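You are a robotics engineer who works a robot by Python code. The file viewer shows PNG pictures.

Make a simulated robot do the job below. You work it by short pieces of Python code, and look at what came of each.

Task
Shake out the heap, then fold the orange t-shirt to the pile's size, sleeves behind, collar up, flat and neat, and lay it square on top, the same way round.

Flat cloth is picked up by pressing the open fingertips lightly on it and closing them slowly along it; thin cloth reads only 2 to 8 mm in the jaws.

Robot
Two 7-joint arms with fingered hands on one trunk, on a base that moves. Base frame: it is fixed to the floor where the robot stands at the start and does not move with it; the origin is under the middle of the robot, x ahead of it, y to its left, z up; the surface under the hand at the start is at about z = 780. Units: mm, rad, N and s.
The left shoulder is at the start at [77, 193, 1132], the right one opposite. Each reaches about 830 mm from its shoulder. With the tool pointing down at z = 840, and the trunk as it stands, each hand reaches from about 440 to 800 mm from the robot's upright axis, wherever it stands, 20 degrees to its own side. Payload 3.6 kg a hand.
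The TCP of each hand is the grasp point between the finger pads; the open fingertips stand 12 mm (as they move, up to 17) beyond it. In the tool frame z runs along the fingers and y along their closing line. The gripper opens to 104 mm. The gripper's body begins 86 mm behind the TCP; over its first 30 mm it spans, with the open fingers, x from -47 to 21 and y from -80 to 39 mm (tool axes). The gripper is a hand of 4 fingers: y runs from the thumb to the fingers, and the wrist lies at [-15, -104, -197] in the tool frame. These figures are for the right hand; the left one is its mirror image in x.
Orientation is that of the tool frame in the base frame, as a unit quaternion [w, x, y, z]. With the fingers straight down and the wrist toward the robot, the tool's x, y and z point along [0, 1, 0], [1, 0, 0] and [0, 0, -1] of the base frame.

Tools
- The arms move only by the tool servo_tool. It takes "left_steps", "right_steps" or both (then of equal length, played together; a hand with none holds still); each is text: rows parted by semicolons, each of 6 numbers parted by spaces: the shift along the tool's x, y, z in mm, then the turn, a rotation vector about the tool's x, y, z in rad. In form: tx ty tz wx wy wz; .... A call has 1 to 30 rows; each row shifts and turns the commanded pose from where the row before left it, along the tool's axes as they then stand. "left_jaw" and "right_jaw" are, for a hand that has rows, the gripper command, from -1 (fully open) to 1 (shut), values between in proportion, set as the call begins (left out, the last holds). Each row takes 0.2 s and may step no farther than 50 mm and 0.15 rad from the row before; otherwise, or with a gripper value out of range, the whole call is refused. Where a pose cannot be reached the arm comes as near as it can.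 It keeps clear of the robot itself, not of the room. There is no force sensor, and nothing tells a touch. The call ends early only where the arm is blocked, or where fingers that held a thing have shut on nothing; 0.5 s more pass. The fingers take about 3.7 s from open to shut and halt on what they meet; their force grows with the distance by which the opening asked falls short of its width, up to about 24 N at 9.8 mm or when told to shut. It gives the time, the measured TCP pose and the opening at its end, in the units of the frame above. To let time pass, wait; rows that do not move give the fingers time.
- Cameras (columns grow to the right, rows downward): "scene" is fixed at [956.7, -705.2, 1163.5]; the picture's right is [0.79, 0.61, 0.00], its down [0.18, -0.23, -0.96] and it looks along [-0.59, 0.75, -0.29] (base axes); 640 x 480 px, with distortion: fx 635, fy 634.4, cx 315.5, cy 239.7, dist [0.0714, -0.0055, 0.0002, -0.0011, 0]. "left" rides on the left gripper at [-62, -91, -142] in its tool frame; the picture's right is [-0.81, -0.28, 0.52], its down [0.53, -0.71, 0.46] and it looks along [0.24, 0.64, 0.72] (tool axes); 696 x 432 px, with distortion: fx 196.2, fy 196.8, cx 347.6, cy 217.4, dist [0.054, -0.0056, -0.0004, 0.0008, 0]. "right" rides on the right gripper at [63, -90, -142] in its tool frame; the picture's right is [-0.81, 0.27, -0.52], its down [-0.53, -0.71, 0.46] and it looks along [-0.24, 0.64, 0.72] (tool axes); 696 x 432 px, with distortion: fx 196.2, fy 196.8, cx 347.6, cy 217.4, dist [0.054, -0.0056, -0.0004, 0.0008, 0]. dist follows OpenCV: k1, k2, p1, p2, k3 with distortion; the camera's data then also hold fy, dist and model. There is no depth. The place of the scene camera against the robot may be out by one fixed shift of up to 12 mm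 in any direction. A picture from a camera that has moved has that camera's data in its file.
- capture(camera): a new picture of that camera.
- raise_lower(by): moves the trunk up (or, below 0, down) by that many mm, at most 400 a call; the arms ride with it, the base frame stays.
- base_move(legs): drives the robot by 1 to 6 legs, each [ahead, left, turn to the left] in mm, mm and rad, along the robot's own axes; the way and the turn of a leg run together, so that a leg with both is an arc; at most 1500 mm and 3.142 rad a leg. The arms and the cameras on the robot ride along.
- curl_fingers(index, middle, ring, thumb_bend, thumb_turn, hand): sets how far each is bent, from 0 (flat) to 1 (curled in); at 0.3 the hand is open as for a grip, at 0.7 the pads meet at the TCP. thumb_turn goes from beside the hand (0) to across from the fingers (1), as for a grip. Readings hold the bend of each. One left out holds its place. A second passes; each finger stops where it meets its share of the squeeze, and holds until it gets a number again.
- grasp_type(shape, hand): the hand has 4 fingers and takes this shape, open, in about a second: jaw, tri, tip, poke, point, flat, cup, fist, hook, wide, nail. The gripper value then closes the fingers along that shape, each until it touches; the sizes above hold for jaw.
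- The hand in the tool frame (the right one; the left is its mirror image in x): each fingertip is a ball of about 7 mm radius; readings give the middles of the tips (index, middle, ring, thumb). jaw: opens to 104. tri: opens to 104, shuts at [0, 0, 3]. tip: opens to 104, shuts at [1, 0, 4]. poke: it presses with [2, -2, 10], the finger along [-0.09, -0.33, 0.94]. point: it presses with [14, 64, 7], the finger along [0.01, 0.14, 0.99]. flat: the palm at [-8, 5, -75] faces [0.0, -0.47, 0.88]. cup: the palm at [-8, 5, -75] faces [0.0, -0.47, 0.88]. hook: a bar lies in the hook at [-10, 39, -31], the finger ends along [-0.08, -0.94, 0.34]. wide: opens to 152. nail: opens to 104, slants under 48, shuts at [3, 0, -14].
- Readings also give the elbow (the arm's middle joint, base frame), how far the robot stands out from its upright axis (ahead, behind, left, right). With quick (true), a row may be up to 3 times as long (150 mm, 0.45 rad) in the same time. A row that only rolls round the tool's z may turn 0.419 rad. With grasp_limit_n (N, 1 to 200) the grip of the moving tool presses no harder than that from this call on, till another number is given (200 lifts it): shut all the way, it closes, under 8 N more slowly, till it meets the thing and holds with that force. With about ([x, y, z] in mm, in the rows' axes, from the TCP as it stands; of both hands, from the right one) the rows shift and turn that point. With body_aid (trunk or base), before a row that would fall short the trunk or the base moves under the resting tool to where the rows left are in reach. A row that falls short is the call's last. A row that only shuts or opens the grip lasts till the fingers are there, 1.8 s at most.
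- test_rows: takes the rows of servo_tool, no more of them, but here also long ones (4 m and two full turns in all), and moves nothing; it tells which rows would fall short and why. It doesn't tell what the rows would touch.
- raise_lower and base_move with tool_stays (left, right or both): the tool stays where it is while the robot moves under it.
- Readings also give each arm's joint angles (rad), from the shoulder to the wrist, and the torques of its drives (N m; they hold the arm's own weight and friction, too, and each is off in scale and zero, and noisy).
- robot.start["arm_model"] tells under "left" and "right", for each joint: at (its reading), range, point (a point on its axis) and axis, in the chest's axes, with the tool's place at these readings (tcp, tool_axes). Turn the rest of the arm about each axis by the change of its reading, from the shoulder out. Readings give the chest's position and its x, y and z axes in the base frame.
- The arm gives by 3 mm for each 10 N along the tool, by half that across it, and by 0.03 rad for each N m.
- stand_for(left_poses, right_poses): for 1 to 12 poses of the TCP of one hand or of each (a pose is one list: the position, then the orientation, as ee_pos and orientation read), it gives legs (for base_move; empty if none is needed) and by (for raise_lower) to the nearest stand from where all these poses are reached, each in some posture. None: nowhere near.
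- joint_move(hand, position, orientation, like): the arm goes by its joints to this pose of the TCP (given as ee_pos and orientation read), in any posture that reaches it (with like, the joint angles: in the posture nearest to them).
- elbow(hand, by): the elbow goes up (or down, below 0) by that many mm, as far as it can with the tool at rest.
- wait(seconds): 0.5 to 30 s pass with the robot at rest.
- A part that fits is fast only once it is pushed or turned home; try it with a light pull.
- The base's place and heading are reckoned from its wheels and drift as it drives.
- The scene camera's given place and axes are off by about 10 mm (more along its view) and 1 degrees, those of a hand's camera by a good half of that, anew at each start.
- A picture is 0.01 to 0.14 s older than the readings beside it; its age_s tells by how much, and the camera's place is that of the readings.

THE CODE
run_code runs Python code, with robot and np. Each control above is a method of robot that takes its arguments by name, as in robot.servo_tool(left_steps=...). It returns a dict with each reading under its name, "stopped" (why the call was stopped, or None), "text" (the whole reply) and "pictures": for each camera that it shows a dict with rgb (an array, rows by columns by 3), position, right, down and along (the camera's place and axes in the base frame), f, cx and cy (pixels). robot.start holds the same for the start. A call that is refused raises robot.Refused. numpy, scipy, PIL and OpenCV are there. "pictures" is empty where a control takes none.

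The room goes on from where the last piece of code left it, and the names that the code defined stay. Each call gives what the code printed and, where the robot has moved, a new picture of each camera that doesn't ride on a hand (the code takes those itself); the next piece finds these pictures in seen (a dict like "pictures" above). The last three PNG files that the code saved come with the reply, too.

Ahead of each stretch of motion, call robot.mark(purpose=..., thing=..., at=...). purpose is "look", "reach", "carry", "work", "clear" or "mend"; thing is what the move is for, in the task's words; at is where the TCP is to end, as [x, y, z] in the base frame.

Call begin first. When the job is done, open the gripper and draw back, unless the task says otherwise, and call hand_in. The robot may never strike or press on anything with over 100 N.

Request:
begin()

```text
The code runs in /workdir/runs/start0.
time: 0.0
left_ee_pos: [601.1, 70.1, 996.3]
left_orientation: [-0.001, 0.706, 0.708, 0.001]
left_opening: 103.7
left_shape: jaw
left_bend: [0.3, 0.3, 0.3, 0.3, 0.97]
left_fingertips: [[-6.1, 57.6, 2.8], [11.4, 59.3, 3.3], [28.0, 60.9, 0.2], [0.0, -58.8, 1.4]]
left_joint angles: [1.447, -0.07, -0.278, 1.71, 0.005, -1.984, 0.288]
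left_joint torques: [16.94, -2.3, 1.29, 5.56, -0.38, 0.72, -0.05]
left_elbow: [339.0, 163.0, 963.0]
right_ee_pos: [481.9, -350.6, 1044.9]
right_orientation: [0.0, 0.706, 0.708, 0.0]
right_opening: 103.7
right_shape: jaw
right_bend: [0.3, 0.3, 0.3, 0.3, 0.97]
right_fingertips: [[6.6, 57.9, 3.2], [-11.1, 59.0, 4.2], [-28.3, 58.7, 0.4], [-0.1, -58.5, 2.7]]
right_joint angles: [0.456, 1.906, 0.236, 2.04, 1.573, -1.0, 0.63]
right_joint torques: [8.36, 10.96, 7.2, -2.38, -0.36, 0.58, 0.1]
right_elbow: [114.0, -485.0, 1238.0]
trunk travel left (down, up): [-365.0, 171.0]
robot x, y, heading: [-3.2, 5.1, -0.001]
stands out: [680.0, 270.0, 260.0, 560.0]
chest position: [59.5, 0.0, 1142.2]
chest axes: [[0.8597, 0.0, -0.5109], [0.0, 1.0, 0.0], [0.5109, 0.0, 0.8597]]
at 0 s; pictures: scene
```

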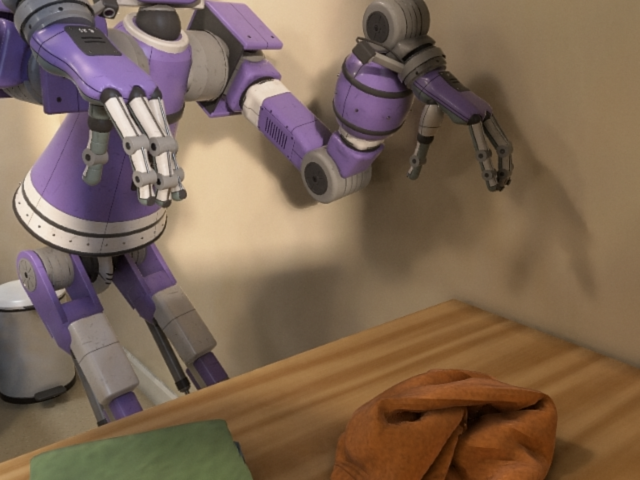

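```python
from PIL import Image
import cv2, json
print(robot.start.keys())
def save(p,name,scale=1):
    im=Image.fromarray(p['rgb'])
    if scale!=1: im=im.resize((int(im.width*scale),int(im.height*scale)),Image.LANCZOS)
    im.save(name)
P={}
for c in ['scene','left','right']:
    r=robot.capture(camera=c)
    p=r['pictures'][c]; P[c]=p
    print({k:v for k,v in p.items() if k!='rgb'})
    save(p,c+'0.png',2)
print(r['text'])
print(json.dumps(robot.start['arm_model']))
```

```text
dict_keys(['stopped', 'text', 'time', 'left_ee_pos', 'left_orientation', 'left_opening', 'left_shape', 'left_bend', 'left_fingertips', 'left_joint angles', 'left_joint torques', 'left_elbow', 'right_ee_pos', 'right_orientation', 'right_opening', 'right_shape', 'right_bend', 'right_fingertips', 'right_joint angles', 'right_joint torques', 'right_elbow', 'trunk travel left (down, up)', 'robot x, y, heading', 'stands out', 'chest position', 'chest axes', 'pictures', 'arm_model'])
{'position': array([ 956.7, -705.2, 1163.5]), 'right': array([0.7894, 0.6139, 0.    ]), 'down': array([ 0.1806, -0.2322, -0.9558]), 'along': array([-0.5868,  0.7544, -0.2942]), 'f': 635.0, 'cx': 315.5, 'cy': 239.7, 'fy': 634.4, 'dist': array([ 0.0714, -0.0055,  0.0002, -0.0011,  0.    ]), 'model': 'radial', 'age_s': 0.093}
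{'position': array([ 510.1,    6.9, 1138.5]), 'right': array([-0.2732, -0.8099, -0.5191]), 'down': array([-0.7137,  0.5324, -0.4551]), 'along': array([ 0.6451,  0.2462, -0.7235]), 'f': 196.2, 'cx': 347.6, 'cy': 217.4, 'fy': 196.8, 'dist': array([ 0.054 , -0.0056, -0.0004,  0.0008,  0.    ]), 'model': 'radial', 'age_s': 0.041}
{'position': array([ 390.8, -288.8, 1186.6]), 'right': array([ 0.2758, -0.8103,  0.5171]), 'down': array([-0.7122, -0.5334, -0.4562]), 'along': array([ 0.6455, -0.2424, -0.7242]), 'f': 196.2, 'cx': 347.6, 'cy': 217.4, 'fy': 196.8, 'dist': array([ 0.054 , -0.0056, -0.0004,  0.0008,  0.    ]), 'model': 'radial', 'age_s': 0.05}
taken
{"left": {"at": [1.44635, -0.06946, -0.27733, 1.7113, 0.00593, -1.98479, 0.28833], "range": [[-1.15192, 2.96706], [-0.40143, 2.56563], [-2.56563, 2.56563], [0.03491, 2.51327], [-2.86234, 2.86234], [-2.00713, 2.00713], [-3.00197, 3.00197]], "point": [[20.0, 124.6, 0.0], [20.0, 192.6, 0.0], [112.6, 186.1, -11.6], [331.8, 163.0, -10.7], [357.2, 135.8, 78.5], [349.5, 84.8, 267.4], [400.4, 84.9, 246.6]], "axis": [[0.0, -1.0, 0.0], [0.1241, 0.0, 0.9923], [-0.9899, 0.0694, 0.1238], [-0.1002, -0.9595, -0.2634], [0.0391, 0.2608, -0.9646], [-0.1061, -0.9588, -0.2635], [-0.9254, -0.0018, 0.3791]], "slides": [false, false, false, false, false, false, false], "tcp": [540.1, 70.1, 151.2], "tool_axes": [[-0.0017, 1.0, 0.0004], [0.8596, 0.0013, 0.5109], [0.5109, 0.0012, -0.8596]]}, "right": {"at": [0.45466, 1.90555, 0.23614, 2.04081, 1.57237, -1.00007, 0.62971], "range": [[-1.15192, 2.96706], [-0.40143, 2.56563], [-2.56563, 2.56563], [0.03491, 2.51327], [-2.86234, 2.86234], [-2.00713, 2.00713], [-3.00197, 3.00197]], "point": [[20.0, -124.6, 0.0], [20.0, -192.6, 0.0], [6.5, -281.0, 27.6], [-2.4, -485.1, 110.3], [73.9, -462.8, 165.3], [222.3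, -365.6, 248.4], [273.2, -365.6, 227.5]], "axis": [[0.0, -1.0, 0.0], [-0.8984, 0.0, -0.4392], [-0.1443, -0.9445, 0.2952], [-0.6136, 0.3194, 0.7222], [0.7575, 0.4964, 0.424], [0.224, -0.8077, 0.5454], [0.9253, 0.0005, -0.3794]], "slides": [false, false, false, false, false, false, false], "tcp": [412.8, -350.6, 132.1], "tool_axes": [[-0.0007, 1.0, -0.0006], [0.8598, 0.0009, 0.5106], [0.5106, -0.0001, -0.8598]]}}
at 0 s; pictures: scene0.png, left0.png, right0.png
```

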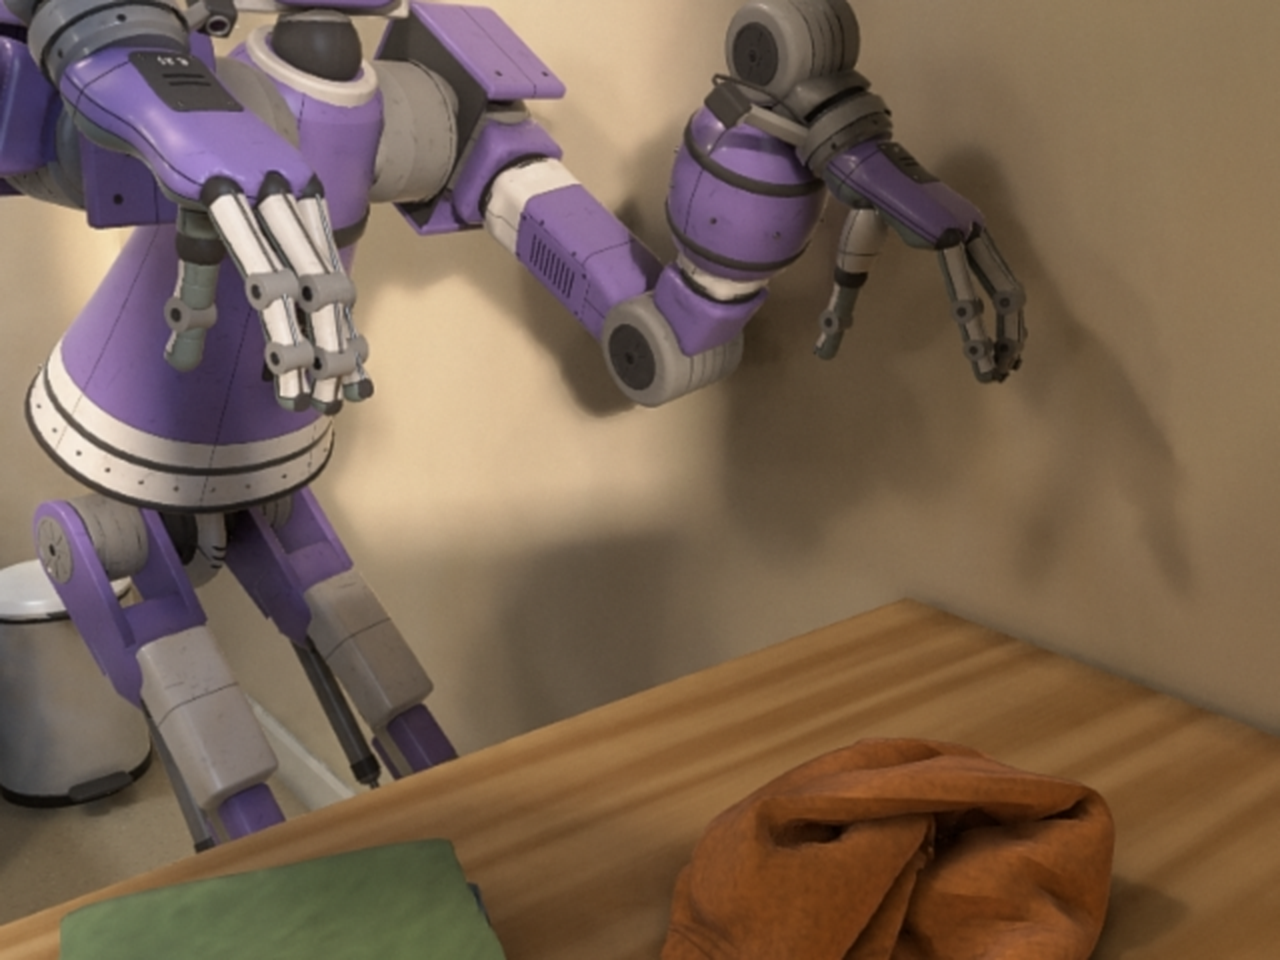

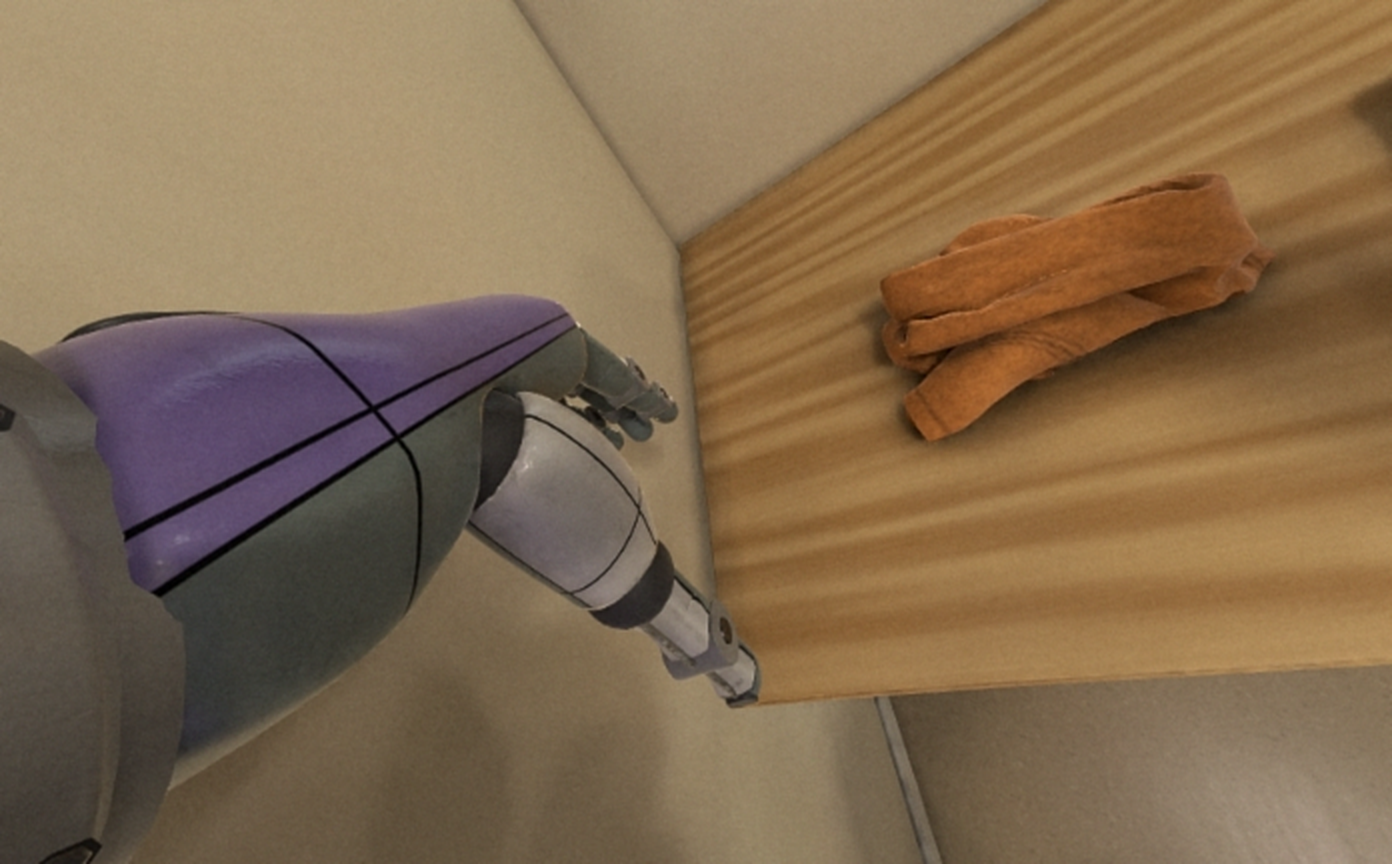

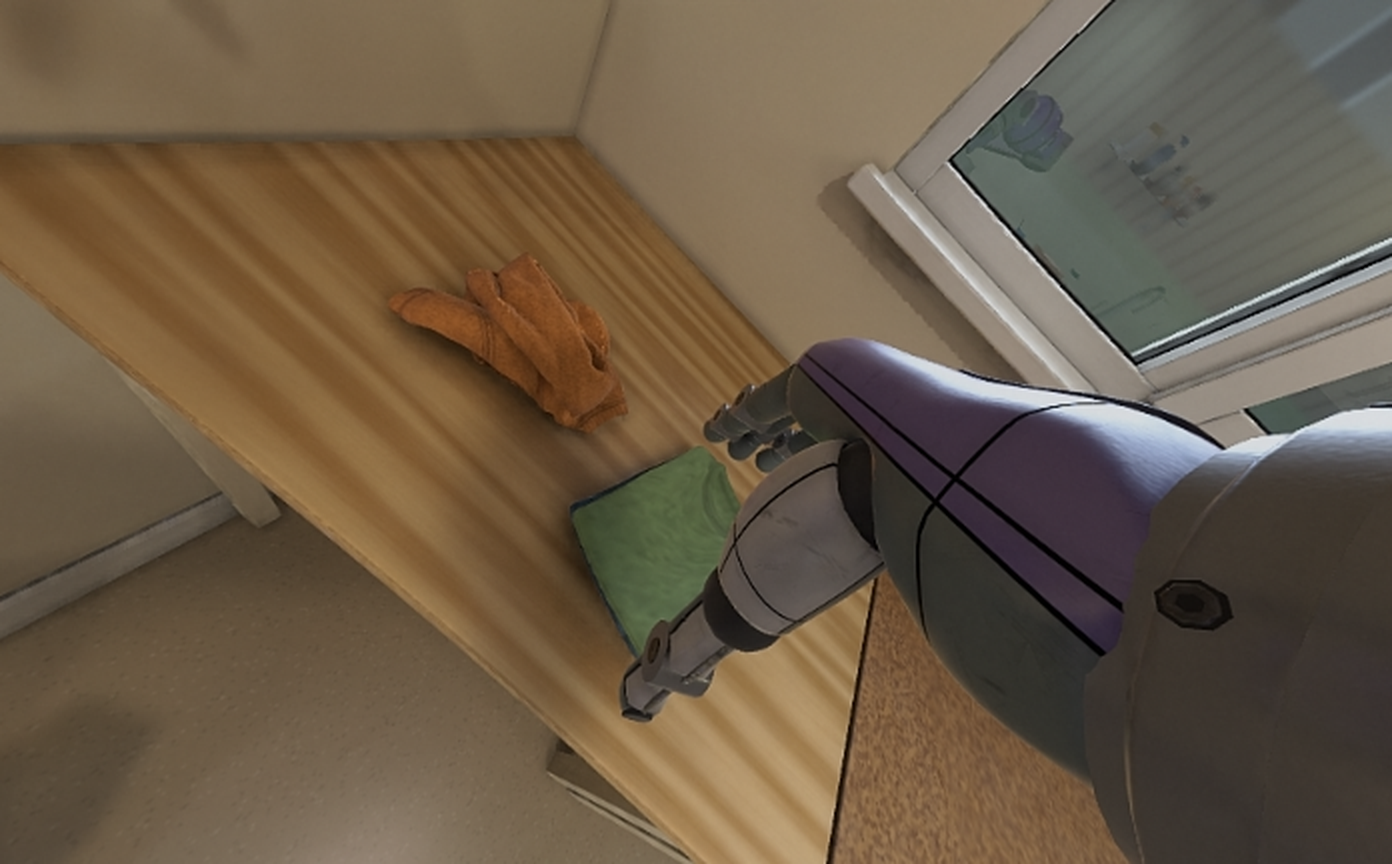

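```python
from PIL import ImageDraw
def Kof(p): return np.array([[p['f'],0,p['cx']],[0,p['fy'],p['cy']],[0,0,1.]])
def Rof(p): return np.array([p['right'],p['down'],p['along']])
def proj(p,X):
    X=np.asarray(X,float); sh=X.shape[:-1]
    c=(X.reshape(-1,3)-p['position'])@Rof(p).T
    z=np.maximum(c[:,2],1e-6); x=c[:,0]/z; y=c[:,1]/z
    k1,k2,p1,p2,k3=p['dist']; r2=x*x+y*y
    bad=(c[:,2]<=1)|(r2>5.5)
    d=1+k1*r2+k2*r2*r2+k3*r2**3
    xd=x*d+2*p1*x*y+p2*(r2+2*x*x); yd=y*d+p1*(r2+2*y*y)+2*p2*x*y
    uv=np.stack([p['f']*xd+p['cx'],p['fy']*yd+p['cy']],-1); uv[bad]=-1000
    return uv.reshape(sh+(2,))
def ray(p,u,v):
    n=cv2.undistortPointsIter(np.array([[[u,v]]],float),Kof(p),np.array(p['dist']),None,None,(cv2.TERM_CRITERIA_COUNT|cv2.TERM_CRITERIA_EPS,100,1e-9))[0,0]
    d=Rof(p).T@np.array([n[0],n[1],1]); return d/np.linalg.norm(d)
def onz(p,u,v,z=780):
    d=ray(p,u,v); return p['position']+d*(z-p['position'][2])/d[2]
def tri(*obs):
    A=np.zeros((3,3));b=np.zeros(3);L=[]
    for p,u,v in obs:
        d=ray(p,u,v);M=np.eye(3)-np.outer(d,d);A+=M;b+=M@p['position'];L.append((M,p['position']))
    X=np.linalg.solve(A,b); return X.round(1),[round(float(np.linalg.norm(M@(X-o))),1) for M,o in L]
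def ortho(p,z=780,xr=(250,1150),yr=(-750,650),s=1.0,grid=100):
    # picture: up = +x, left = +y
    xs=np.arange(xr[1],xr[0],-1/s); ys=np.arange(yr[1],yr[0],-1/s)
    Y,X=np.meshgrid(ys,xs); G=np.stack([X,Y,np.full_like(X,z)],-1)
    uv=proj(p,G).astype(np.float32)
    im=Image.fromarray(cv2.remap(p['rgb'],uv[...,0],uv[...,1],cv2.INTER_CUBIC))
    if grid:
        d=ImageDraw.Draw(im,'RGBA')
        for x in range(int(np.ceil(xr[0]/grid))*grid,xr[1]+1,grid):
            r=(xr[1]-x)*s; d.line([(0,r),(im.width,r)],fill=(255,255,255,70)); d.text((2,r+1),str(x),fill=(255,255,0,255))
        for y in range(int(np.ceil(yr[0]/grid))*grid,yr[1]+1,grid):
            c=(yr[1]-y)*s; d.line([(c,0),(c,im.height)],fill=(255,255,255,70)); d.text((c+2,2),str(y),fill=(0,255,255,255))
    return im
P0=dict(P)
for c in P: ortho(P[c]).save('o_'+c+'.png')
```

```text
at 0 s; pictures: o_scene.png, o_left.png, o_right.png
```

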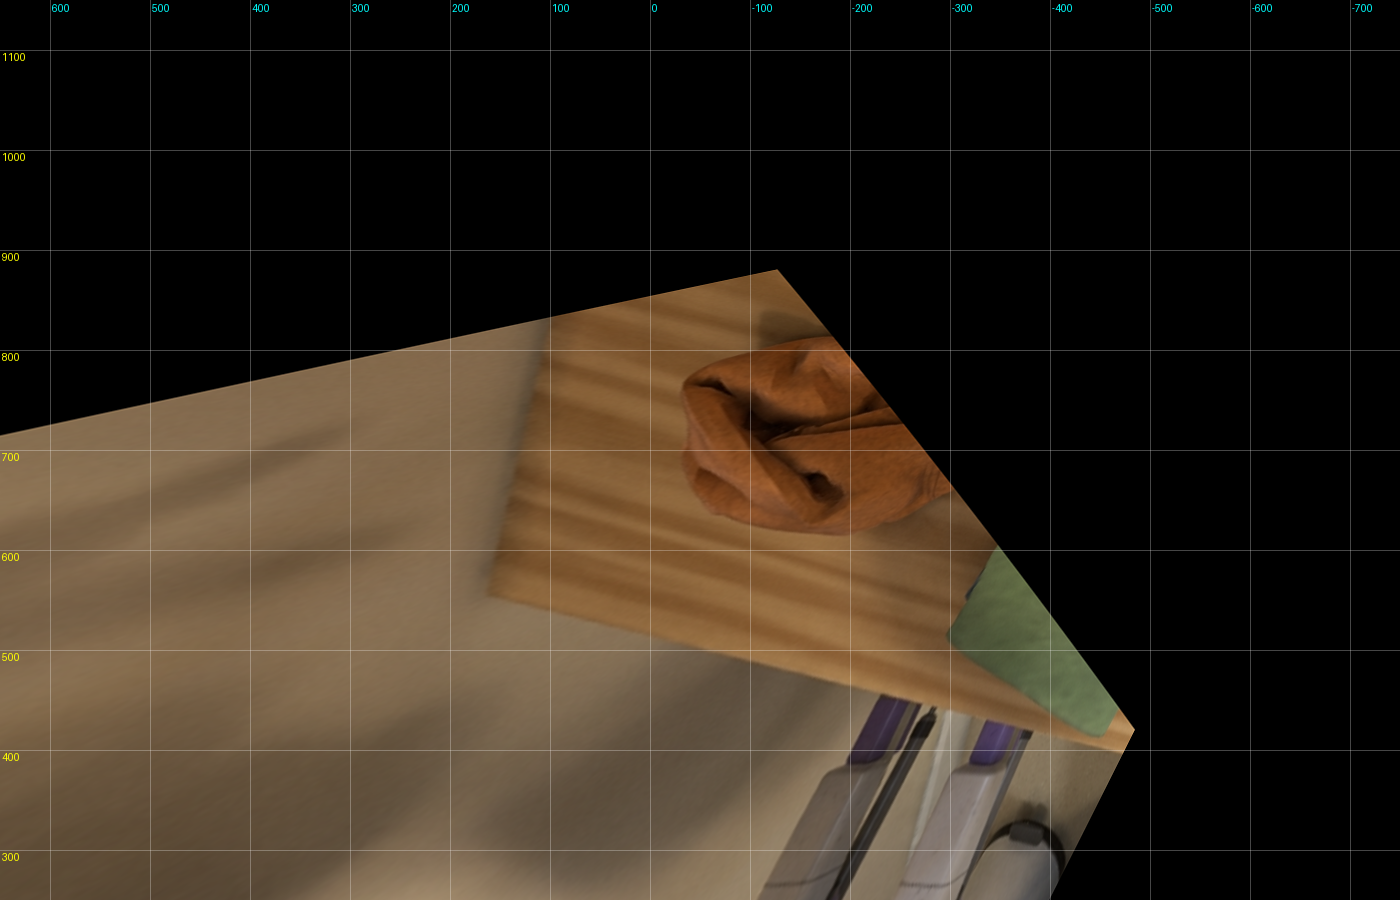

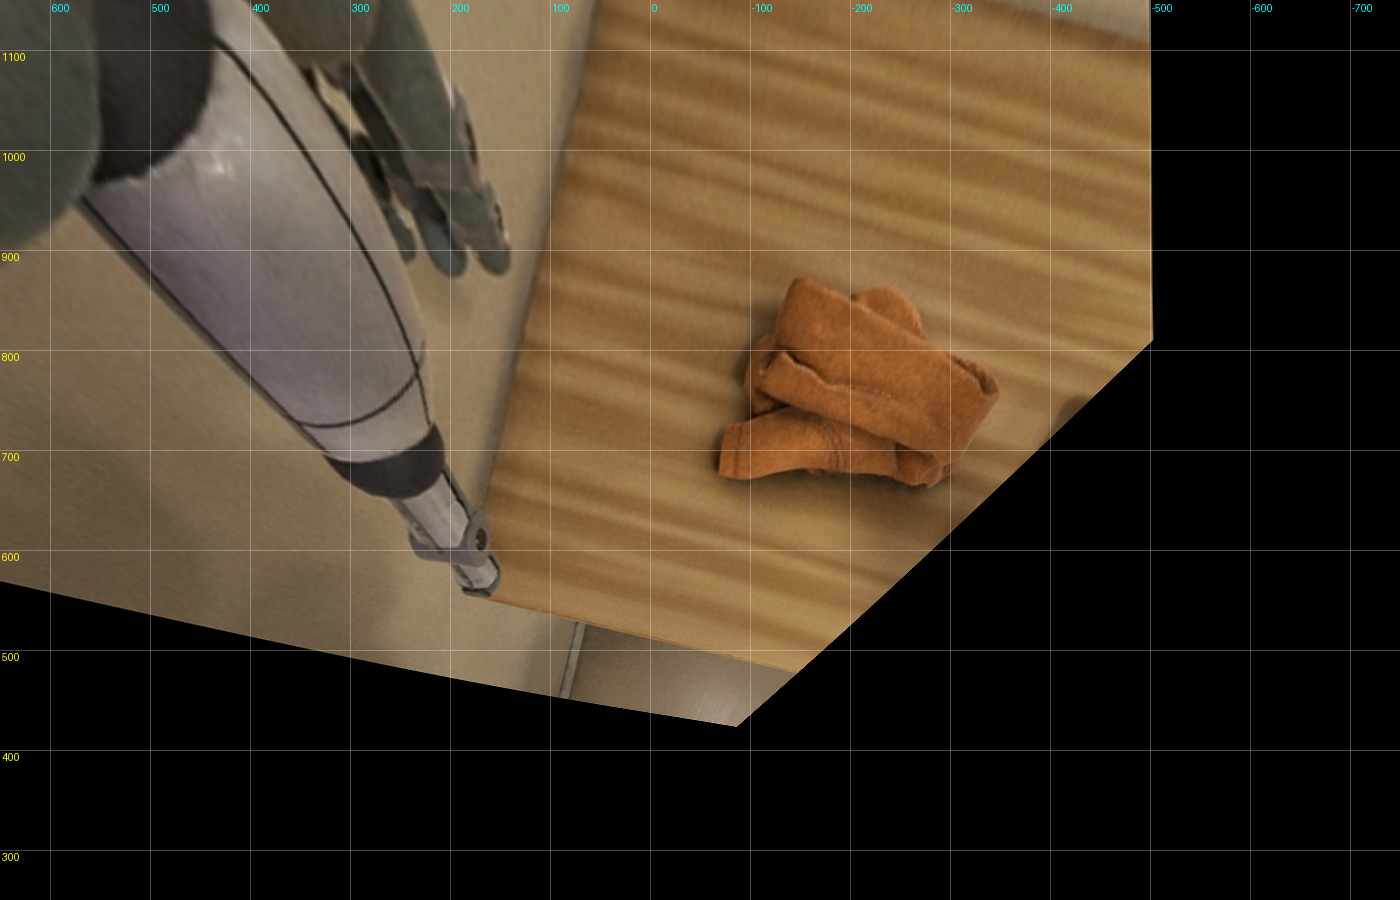

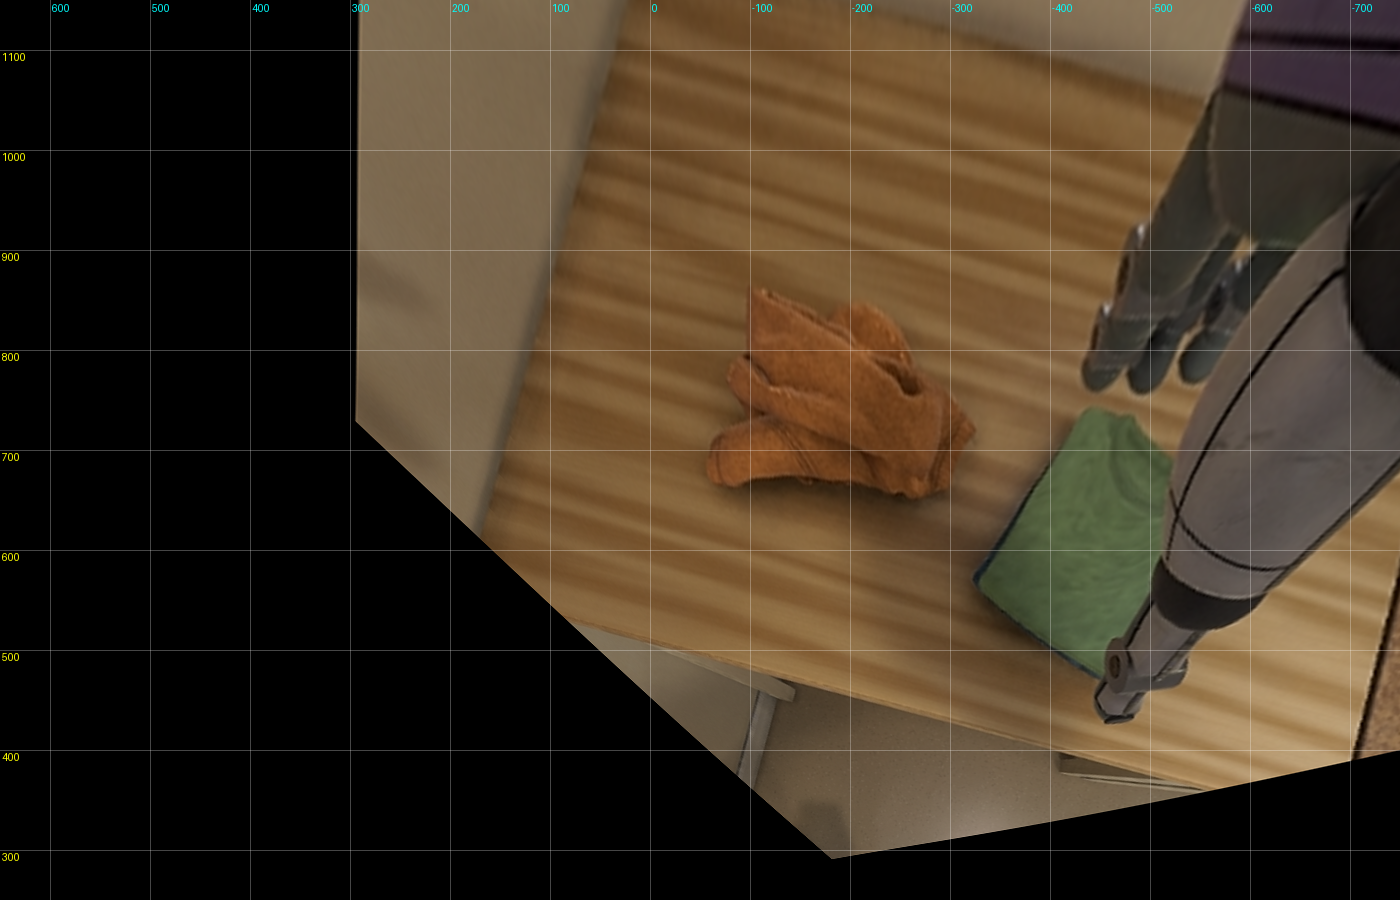

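```python
def crop(p,box,s,name,gamma=1.0,tick=20):
    a=p['rgb'][box[1]:box[3],box[0]:box[2]].astype(float)/255
    a=(a**gamma*255).astype(np.uint8)
    im=Image.fromarray(a).resize(((box[2]-box[0])*s,(box[3]-box[1])*s),Image.BICUBIC)
    d=ImageDraw.Draw(im,'RGBA')
    for u in range(-(-box[0]//tick)*tick,box[2],tick):
        c=(u-box[0]+.5)*s; d.line([(c,0),(c,8)],fill=(0,255,255,255)); d.text((c+2,8),str(u),fill=(0,255,255,255))
    for v in range(-(-box[1]//tick)*tick,box[3],tick):
        c=(v-box[1]+.5)*s; d.line([(0,c),(8,c)],fill=(255,255,0,255)); d.text((10,c-5),str(v),fill=(255,255,0,255))
    im.save(name); return im
crop(P['left'],(425,70,655,235),6,'a.png',0.8)
crop(P['right'],(180,115,390,340),5,'b.png',0.7)
crop(P['scene'],(310,350,590,480),5,'c.png',0.7)
```

```text
at 0 s; pictures: a.png, b.png, c.png
```

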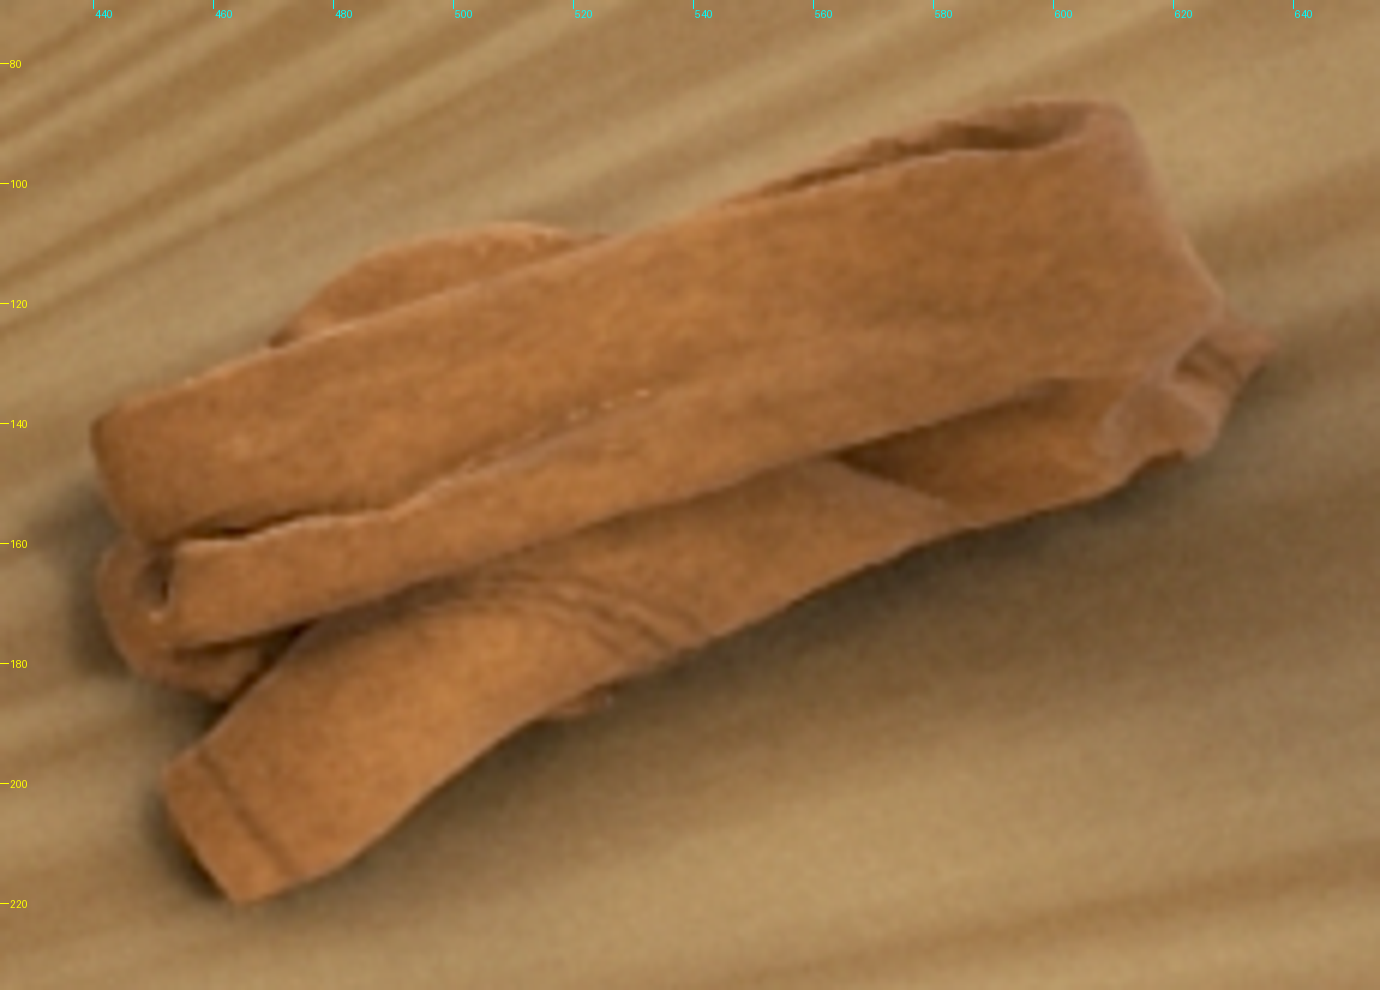

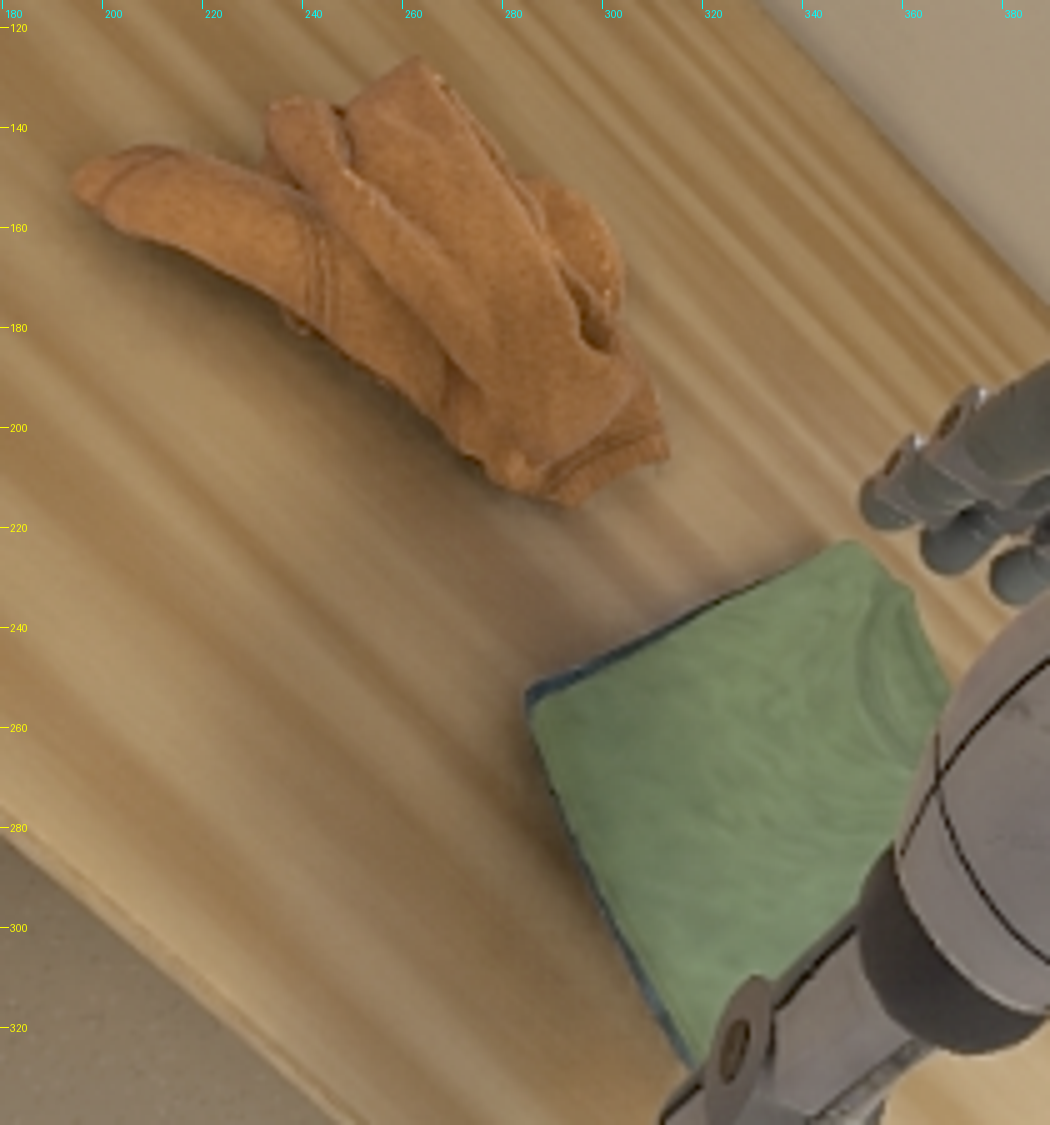

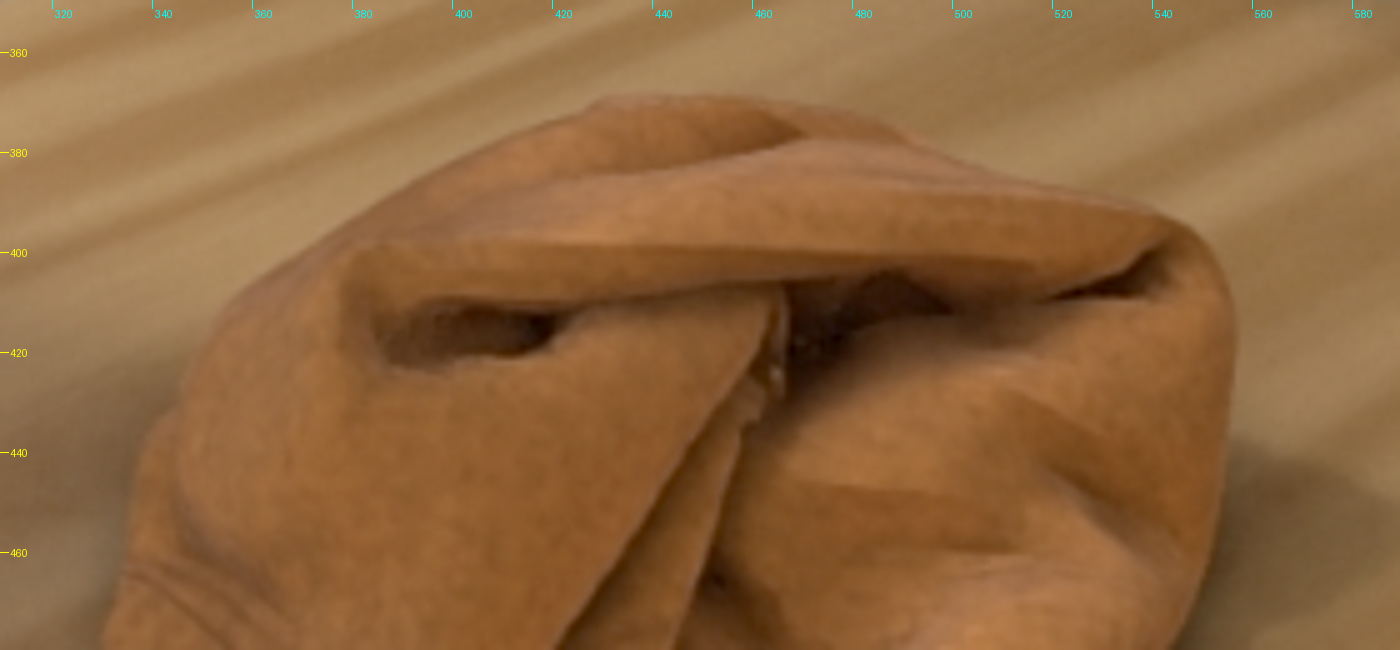

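```python
L,R_,S=P0['left'],P0['right'],P0['scene']
print('back corner',tri((L,341,123),(R_,289,68)))
print('front-left corner',onz(S,454,299))
print('heap far-left top',tri((L,440,140),(R_,263,126)))
print('cuff',tri((L,464,220),(R_,194,151)))
print('arc near',tri((L,540,176),(R_,245,181)))
print('right tip',tri((L,637,126),(R_,313,206)))
print('pile near-left',tri((S,226,420),(R_,286,256)))
for uv in [(0,131),(100,213),(200,295),(345,430)]: print('front edge R',onz(R_,*uv).round())
for uv in [(400,349),(500,343),(690,330)]: print('front edge L',onz(L,*uv).round())
for uv in [(0,462),(230,378),(454,299)]: print('front edge S',onz(S,*uv).round())
for uv in [(341,123),(347,200),(356,290)]: print('wall L',onz(L,*uv).round())
# body parts from scene on assumed y planes
def ony(p,u,v,y):
    d=ray(p,u,v); return (p['position']+d*(y-p['position'][1])/d[1]).round()
print('skirt front',ony(S,166,220,0),'knee',ony(S,120,410,-90),ony(S,215,375,90),'hip',ony(S,28,270,-130))

from scipy.spatial.transform import Rotation as Rot
from scipy.optimize import least_squares
AM=robot.start['arm_model']
def fk(hand,q,chest=None):
    m=AM[hand]; Rm=np.eye(3); t=np.zeros(3); pts=[]
    for i in range(7):
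        a=np.array(m['axis'][i]); a=a/np.linalg.norm(a); p=np.array(m['point'][i])
        pts.append(Rm@p+t)
        Ri=Rot.from_rotvec(a*(q[i]-m['at'][i])).as_matrix()
        t=t+Rm@(p-Ri@p); Rm=Rm@Ri
    pos=Rm@np.array(m['tcp'])+t; ax=Rm@np.array(m['tool_axes']).T
    pts=np.array(pts)
    if chest is not None:
        c,C=chest; pos=c+C@pos; ax=C@ax; pts=c+pts@C.T
    return pos,ax,pts
def chest_of(r): return (np.array(r['chest position']),np.array(r['chest axes']).T)
ch=chest_of(robot.start)
for h in ['left','right']:
    print(fk(h,robot.start[h+'_joint angles'],ch))
```

```text
back corner (array([1275.8,   23.2,  754.5]), [4.9, 4.9])
front-left corner [558.04391874 161.67746643 780.        ]
heap far-left top (array([ 813.1, -121. ,  830. ]), [5.7, 5.7])
cuff (array([667.5, -65.6, 791.2]), [2.9, 2.9])
arc near (array([ 662.9, -174.8,  805.5]), [5.3, 5.3])
right tip (array([ 694.4, -317.4,  784.5]), [17.7, 17.7])
pile near-left (array([ 552.3, -326. ,  810.2]), [1.4, 1.4])
front edge R [534.  87. 780.]
front edge R [492. -65. 780.]
front edge R [ 446. -243.  780.]
front edge R [ 360. -553.  780.]
front edge L [544. 126. 780.]
front edge L [512.  -1. 780.]
front edge L [ 479. -145.  780.]
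front edge S [ 396. -472.  780.]
front edge S [ 457. -230.  780.]
front edge S [558. 162. 780.]
wall L [1235.   22.  780.]
wall L [883. 113. 780.]
wall L [656. 167. 780.]
skirt front [ 69.   0. 861.] knee [ 10. -90. 498.] [ 78.  90. 514.] hip [-182. -130.  748.]
(array([601.32882318,  69.86725762, 996.33551799]), array([[-1.03909212e-03,  1.00001707e+00,  5.00550179e-04],
       [ 9.99998688e-01,  1.08096997e-03,  2.13141821e-03],
       [ 2.14345319e-03,  5.01295151e-04, -1.00001525e+00]]), array([[  76.694     ,  124.6       , 1131.982     ],
       [  76.694     ,  192.6       , 1131.982     ],
       [ 150.41021381,  186.04960613, 1074.75020566],
       [ 339.37432111,  162.81344102,  963.66172552],
       [ 406.8014668 ,  135.54160256, 1027.31980886],
       [ 496.7511958 ,   84.40637218, 1193.57687171],
       [ 529.90293666,   84.54000932, 1149.705294  ]]))
(array([ 482.08186372, -350.77112127, 1045.5250186 ]), array([[ 7.83715533e-05,  1.00003564e+00,  9.01738089e-04],
       [ 1.00000038e+00, -8.68318120e-05,  3.30701650e-04],
       [ 2.72330878e-04,  9.01799784e-04, -1.00003519e+00]]), array([[  76.694     , -124.6       , 1131.982     ],
       [  76.694     , -192.6       , 1131.982     ],
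       [  79.15103561, -280.98616491, 1162.64983686],
       [ 113.65774441, -485.0522562 , 1238.42807103],
       [ 207.357143  , -462.82133478, 1246.86012165],
       [ 377.47310591, -365.75303183, 1242.70162842],
       [ 410.60723358, -365.76676332, 1198.76916961]]))
at 0 s; pictures: none, as the robot has not moved
```

```python
R0=np.array([[0,1,0],[1,0,0],[0,0,-1.]]).T
def Rz(a): return Rot.from_rotvec([0,0,a]).as_matrix()
def Rtool(yaw=0,pitch=0,roll=0):
    # degrees; yaw about base z; pitch>0: fingers point forward (toward tool +y); roll about tool y
    return Rz(np.radians(yaw))@R0@Rot.from_rotvec([-np.radians(pitch),0,0]).as_matrix()@Rot.from_rotvec([0,np.radians(roll),0]).as_matrix()
print(Rtool(0,20).round(2))
def quat(Rm): 
    x,y,z,w=Rot.from_matrix(Rm).as_quat(); return [w,x,y,z]
def rmat(q): return Rot.from_quat([q[1],q[2],q[3],q[0]]).as_matrix()
def ik(hand,pos,Rm,chest,q0,w=0.02,elb=None):
    lo,hi=np.array(AM[hand]['range']).T
    def f(q):
        p,a,pts=fk(hand,q,chest)
        e=[(p-pos),200*Rot.from_matrix(a@Rm.T).as_rotvec(),w*(q-q0)*10]
        if elb is not None: e.append(0.02*(pts[3]-elb))
        return np.concatenate(e)
    s=least_squares(f,np.clip(q0,lo+.021,hi-.021),bounds=(lo+.02,hi-.02),max_nfev=60)
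    p,a,pts=fk(hand,s.x,chest)
    return s.x,np.linalg.norm(p-pos),np.linalg.norm(Rot.from_matrix(a@Rm.T).as_rotvec()),pts[3]
qR=np.array(robot.start['right_joint angles']);qL=np.array(robot.start['left_joint angles'])
import time;t=time.time()
for y in [0,200,350]:
  for x in [350,450,600,750,800]:
    out=[]
    for e in [(250,150,850),(200,450,1150)]:
        q,ep,er,el=ik('left',np.array([x,y,792.]),Rtool(0),ch,qL if e[1]<200 else qR*np.array([1,1,1,1,1,1,1]),elb=np.array(e))
        out.append((round(ep),round(er,2),el.round().tolist(),q.round(1).tolist()))
    print(x,y,out)
print(time.time()-t)
for x in [350,400,450,750,800,850]:
    r=robot.test_rows(right_steps=f"100 {x-482} 253 0 0 0"); print(x,r['text'])
```

```text
[[ 0.    0.94  0.34]
 [ 1.    0.    0.  ]
 [ 0.    0.34 -0.94]]
350 0 [(0, np.float64(0.0), [192.0, 262.0, 849.0], [0.9, 0.3, -1.1, 2.4, -0.2, -1.9, 1.1]), (34, np.float64(0.18), [347.0, 346.0, 1092.0], [-1.1, 2.5, 1.1, 2.5, 0.5, -1.4, 2.1])]
450 0 [(0, np.float64(0.0), [189.0, 207.0, 840.0], [0.8, 0.1, -0.7, 2.1, -0.2, -1.8, 0.7]), (29, np.float64(0.14), [348.0, 345.0, 1094.0], [-1.1, 2.5, 1.2, 2.2, 0.6, -1.2, 1.9])]
600 0 [(0, np.float64(0.0), [258.0, 142.0, 882.0], [1.1, -0.1, -0.4, 1.5, -0.2, -1.5, 0.4]), (51, np.float64(0.2), [348.0, 345.0, 1096.0], [-1.1, 2.5, 1.3, 1.8, 0.7, -0.9, 1.6])]
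750 0 [(6, np.float64(0.02), [367.0, 103.0, 1055.0], [1.8, -0.3, -0.2, 0.2, -0.2, -0.8, 0.4]), (117, np.float64(0.33), [349.0, 345.0, 1097.0], [-1.1, 2.5, 1.3, 1.5, 0.7, -0.6, 1.4])]
800 0 [(36, np.float64(0.13), [369.0, 110.0, 1054.0], [1.8, -0.2, -0.2, 0.2, -0.1, -0.7, 0.4]), (147, np.float64(0.37), [349.0, 345.0, 1097.0], [-1.1, 2.5, 1.3, 1.4, 0.7, -0.5, 1.4])]
350 200 [(20, np.float64(0.06), [61.0, 85.0, 838.0], [0.4, -0.4, 0.3, 2.5, -0.0, -1.7, -0.5]), (20, np.float64(0.05), [234.0, 463.0, 1138.0], [-0.8, 2.0, 0.6, 2.5, 0.3, -1.1, 1.8])]
450 200 [(0, np.float64(0.0), [124.0, 115.0, 832.0], [0.6, -0.3, 0.2, 2.3, -0.1, -1.6, -0.4]), (0, np.float64(0.0), [251.0, 453.0, 1124.0], [-1.0, 2.1, 0.9, 2.3, 0.5, -1.1, 1.6])]
600 200 [(0, np.float64(0.0), [240.0, 153.0, 868.0], [1.0, -0.1, 0.2, 1.7, -0.1, -1.5, -0.2]), (0, np.float64(0.0), [307.0, 403.0, 1102.0], [-1.1, 2.3, 1.2, 1.7, 0.8, -0.9, 1.3])]
750 200 [(0, np.float64(0.0), [357.0, 190.0, 992.0], [1.6, -0.0, 0.2, 0.7, -0.1, -1.0, -0.1]), (36, np.float64(0.11), [348.0, 345.0, 1096.0], [-1.1, 2.5, 1.2, 1.1, 1.1, -0.6, 0.9])]
800 200 [(20, np.float64(0.08), [380.0, 203.0, 1055.0], [1.8, 0.1, -0.2, 0.2, 0.2, -0.7, -0.0]), (69, np.float64(0.2), [348.0, 345.0, 1096.0], [-1.1, 2.5, 1.2, 1.1, 1.1, -0.5, 0.9])]
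350 350 [(0, np.float64(0.0), [218.0, 104.0, 867.0], [1.0, -0.4, 1.2, 2.4, 0.1, -2.0, -1.2]), (0, np.float64(0.0), [158.0, 474.0, 1242.0], [0.1, 2.1, -0.5, 2.4, -0.2, -0.6, 2.2])]
450 350 [(0, np.float64(0.0), [225.0, 135.0, 862.0], [1.0, -0.3, 0.9, 2.1, 0.0, -1.8, -0.9]), (0, np.float64(0.0), [133.0, 501.0, 1131.0], [2.5, 1.5, -2.5, 2.1, 0.7, -0.7, 1.1])]
600 350 [(0, np.float64(0.0), [282.0, 193.0, 896.0], [1.2, -0.1, 0.7, 1.5, -0.0, -1.5, -0.7]), (0, np.float64(0.0), [253.0, 452.0, 1121.0], [2.1, 1.1, -2.1, 1.5, 1.1, -0.6, 0.8])]
750 350 [(5, np.float64(0.02), [367.0, 280.0, 1054.0], [1.8, 0.3, 0.2, 0.2, 0.2, -0.8, -0.4]), (18, np.float64(0.06), [347.0, 346.0, 1092.0], [-1.1, 2.5, 1.1, 0.7, 1.9, -0.5, 0.1])]
800 350 [(34, np.float64(0.13), [370.0, 272.0, 1055.0], [1.8, 0.2, 0.1, 0.2, 0.2, -0.7, -0.4]), (52, np.float64(0.16), [347.0, 346.0, 1092.0], [-1.1, 2.5, 1.1, 0.7, 1.8, -0.4, 0.2])]
1.1449768543243408
350 right hand would fall short: row 1 (row 1: joint 4 at its end (1 is at the shoulder); short by 87.0 mm and 0.0 rad; the last pose is in reach with the trunk moved by 50.0 mm; with body_aid the robot looks for a place from which the rows are in reach)
right fingertips at the last pose, as now bent (base frame): [[408.0, -245.0, 789.0], [409.0, -262.0, 788.0], [409.0, -279.0, 792.0], [291.0, -251.0, 790.0]]
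400 every row is in reach
right fingertips at the last pose, as now bent (base frame): [[458.0, -245.0, 789.0], [459.0, -262.0, 788.0], [459.0, -279.0, 792.0], [341.0, -251.0, 790.0]]
450 every row is in reach
right fingertips at the last pose, as now bent (base frame): [[508.0, -245.0, 789.0], [509.0, -262.0, 788.0], [509.0, -279.0, 792.0], [391.0, -251.0, 790.0]]
750 right hand would fall short: row 1 (row 1: joint 1, 2 at its end (1 is at the shoulder); short by 35.0 mm and 0.0 rad; another posture of the arm reaches the last pose; with body_aid the robot looks for a place from which the rows are in reach)
right fingertips at the last pose, as now bent (base frame): [[808.0, -244.0, 789.0], [809.0, -261.0, 788.0], [809.0, -278.0, 792.0], [691.0, -250.0, 790.0]]
800 right hand would fall short: row 1 (row 1: joint 2 at its end (1 is at the shoulder); short by 87.0 mm and 0.0 rad; the last pose is in reach with the trunk moved by -150.0 mm; with body_aid the robot looks for a place from which the rows are in reach)
right fingertips at the last pose, as now bent (base frame): [[858.0, -244.0, 789.0], [859.0, -261.0, 788.0], [859.0, -278.0, 792.0], [741.0, -250.0, 790.0]]
850 right hand would fall short: row 1 (row 1: joint 1, 2 at its end (1 is at the shoulder); short by 136.0 mm and 0.0 rad; no clear posture reaches the last pose from here; it does with the base 100.0 mm ahead and 0.0 to the left and the trunk moved by -150.0; with body_aid the robot looks for a place from which the rows are in reach)
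right fingertips at the last pose, as now bent (base frame): [[908.0, -244.0, 789.0], [909.0, -261.0, 788.0], [909.0, -278.0, 792.0], [791.0, -250.0, 790.0]]
at 0 s; pictures: scene
```

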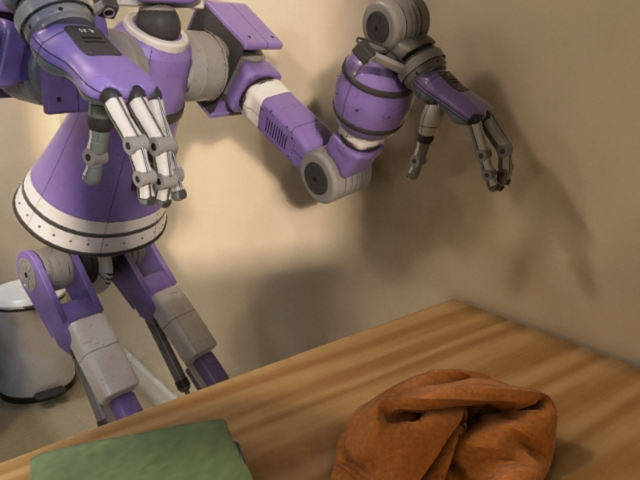

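```python
robot.mark(purpose='reach',thing='orange t-shirt heap',at=[745,-240,996])
r=robot.base_move(legs=[[165,-145,-0.248]])
print(r['text'])
ST=r
def cap(cams=('left','right','scene')):
    global ST
    out={}
    for c in cams:
        out[c]=robot.capture(camera=c)['pictures'][c]
    return out
P=cap(); P1=P
save(P['left'],'l.png',2); save(P['right'],'r.png',2)
```

```text
time: 1.8
left_ee_pos: [746.6, -252.7, 995.6]
left_orientation: [-0.002, 0.791, 0.612, 0.001]
left_opening: 103.7
left_shape: jaw
left_bend: [0.3, 0.3, 0.3, 0.3, 0.97]
left_fingertips: [[-6.1, 57.6, 2.8], [11.4, 59.3, 3.3], [28.0, 60.9, 0.2], [0.0, -58.8, 1.4]]
left_joint angles: [1.447, -0.07, -0.278, 1.71, 0.005, -1.986, 0.288]
left_joint torques: [16.58, -2.05, 1.71, 5.94, -0.42, 0.74, -0.07]
left_elbow: [516.0, -94.9, 964.0]
right_ee_pos: [525.1, -629.7, 1043.7]
right_orientation: [-0.002, 0.791, 0.612, 0.001]
right_opening: 103.7
right_shape: jaw
right_bend: [0.3, 0.3, 0.3, 0.3, 0.97]
right_fingertips: [[6.6, 57.9, 3.2], [-11.1, 59.0, 4.2], [-28.3, 58.7, 0.4], [-0.1, -58.5, 2.7]]
right_joint angles: [0.456, 1.904, 0.236, 2.04, 1.574, -1.0, 0.628]
right_joint torques: [7.67, 11.04, 7.78, -2.44, -0.25, 0.51, 0.02]
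right_elbow: [134.0, -665.0, 1238.0]
trunk travel left (down, up): [-365.0, 171.0]
robot x, y, heading: [147.5, -167.0, -0.255]
stands out: [680.0, 270.0, 260.0, 560.0]
chest position: [205.0, -183.9, 1142.1]
chest axes: [[0.8313, -0.2163, -0.5121], [0.2526, 0.9676, 0.0014], [0.4952, -0.1305, 0.8589]]
at 2 s; pictures: scene, l.png, r.png
```

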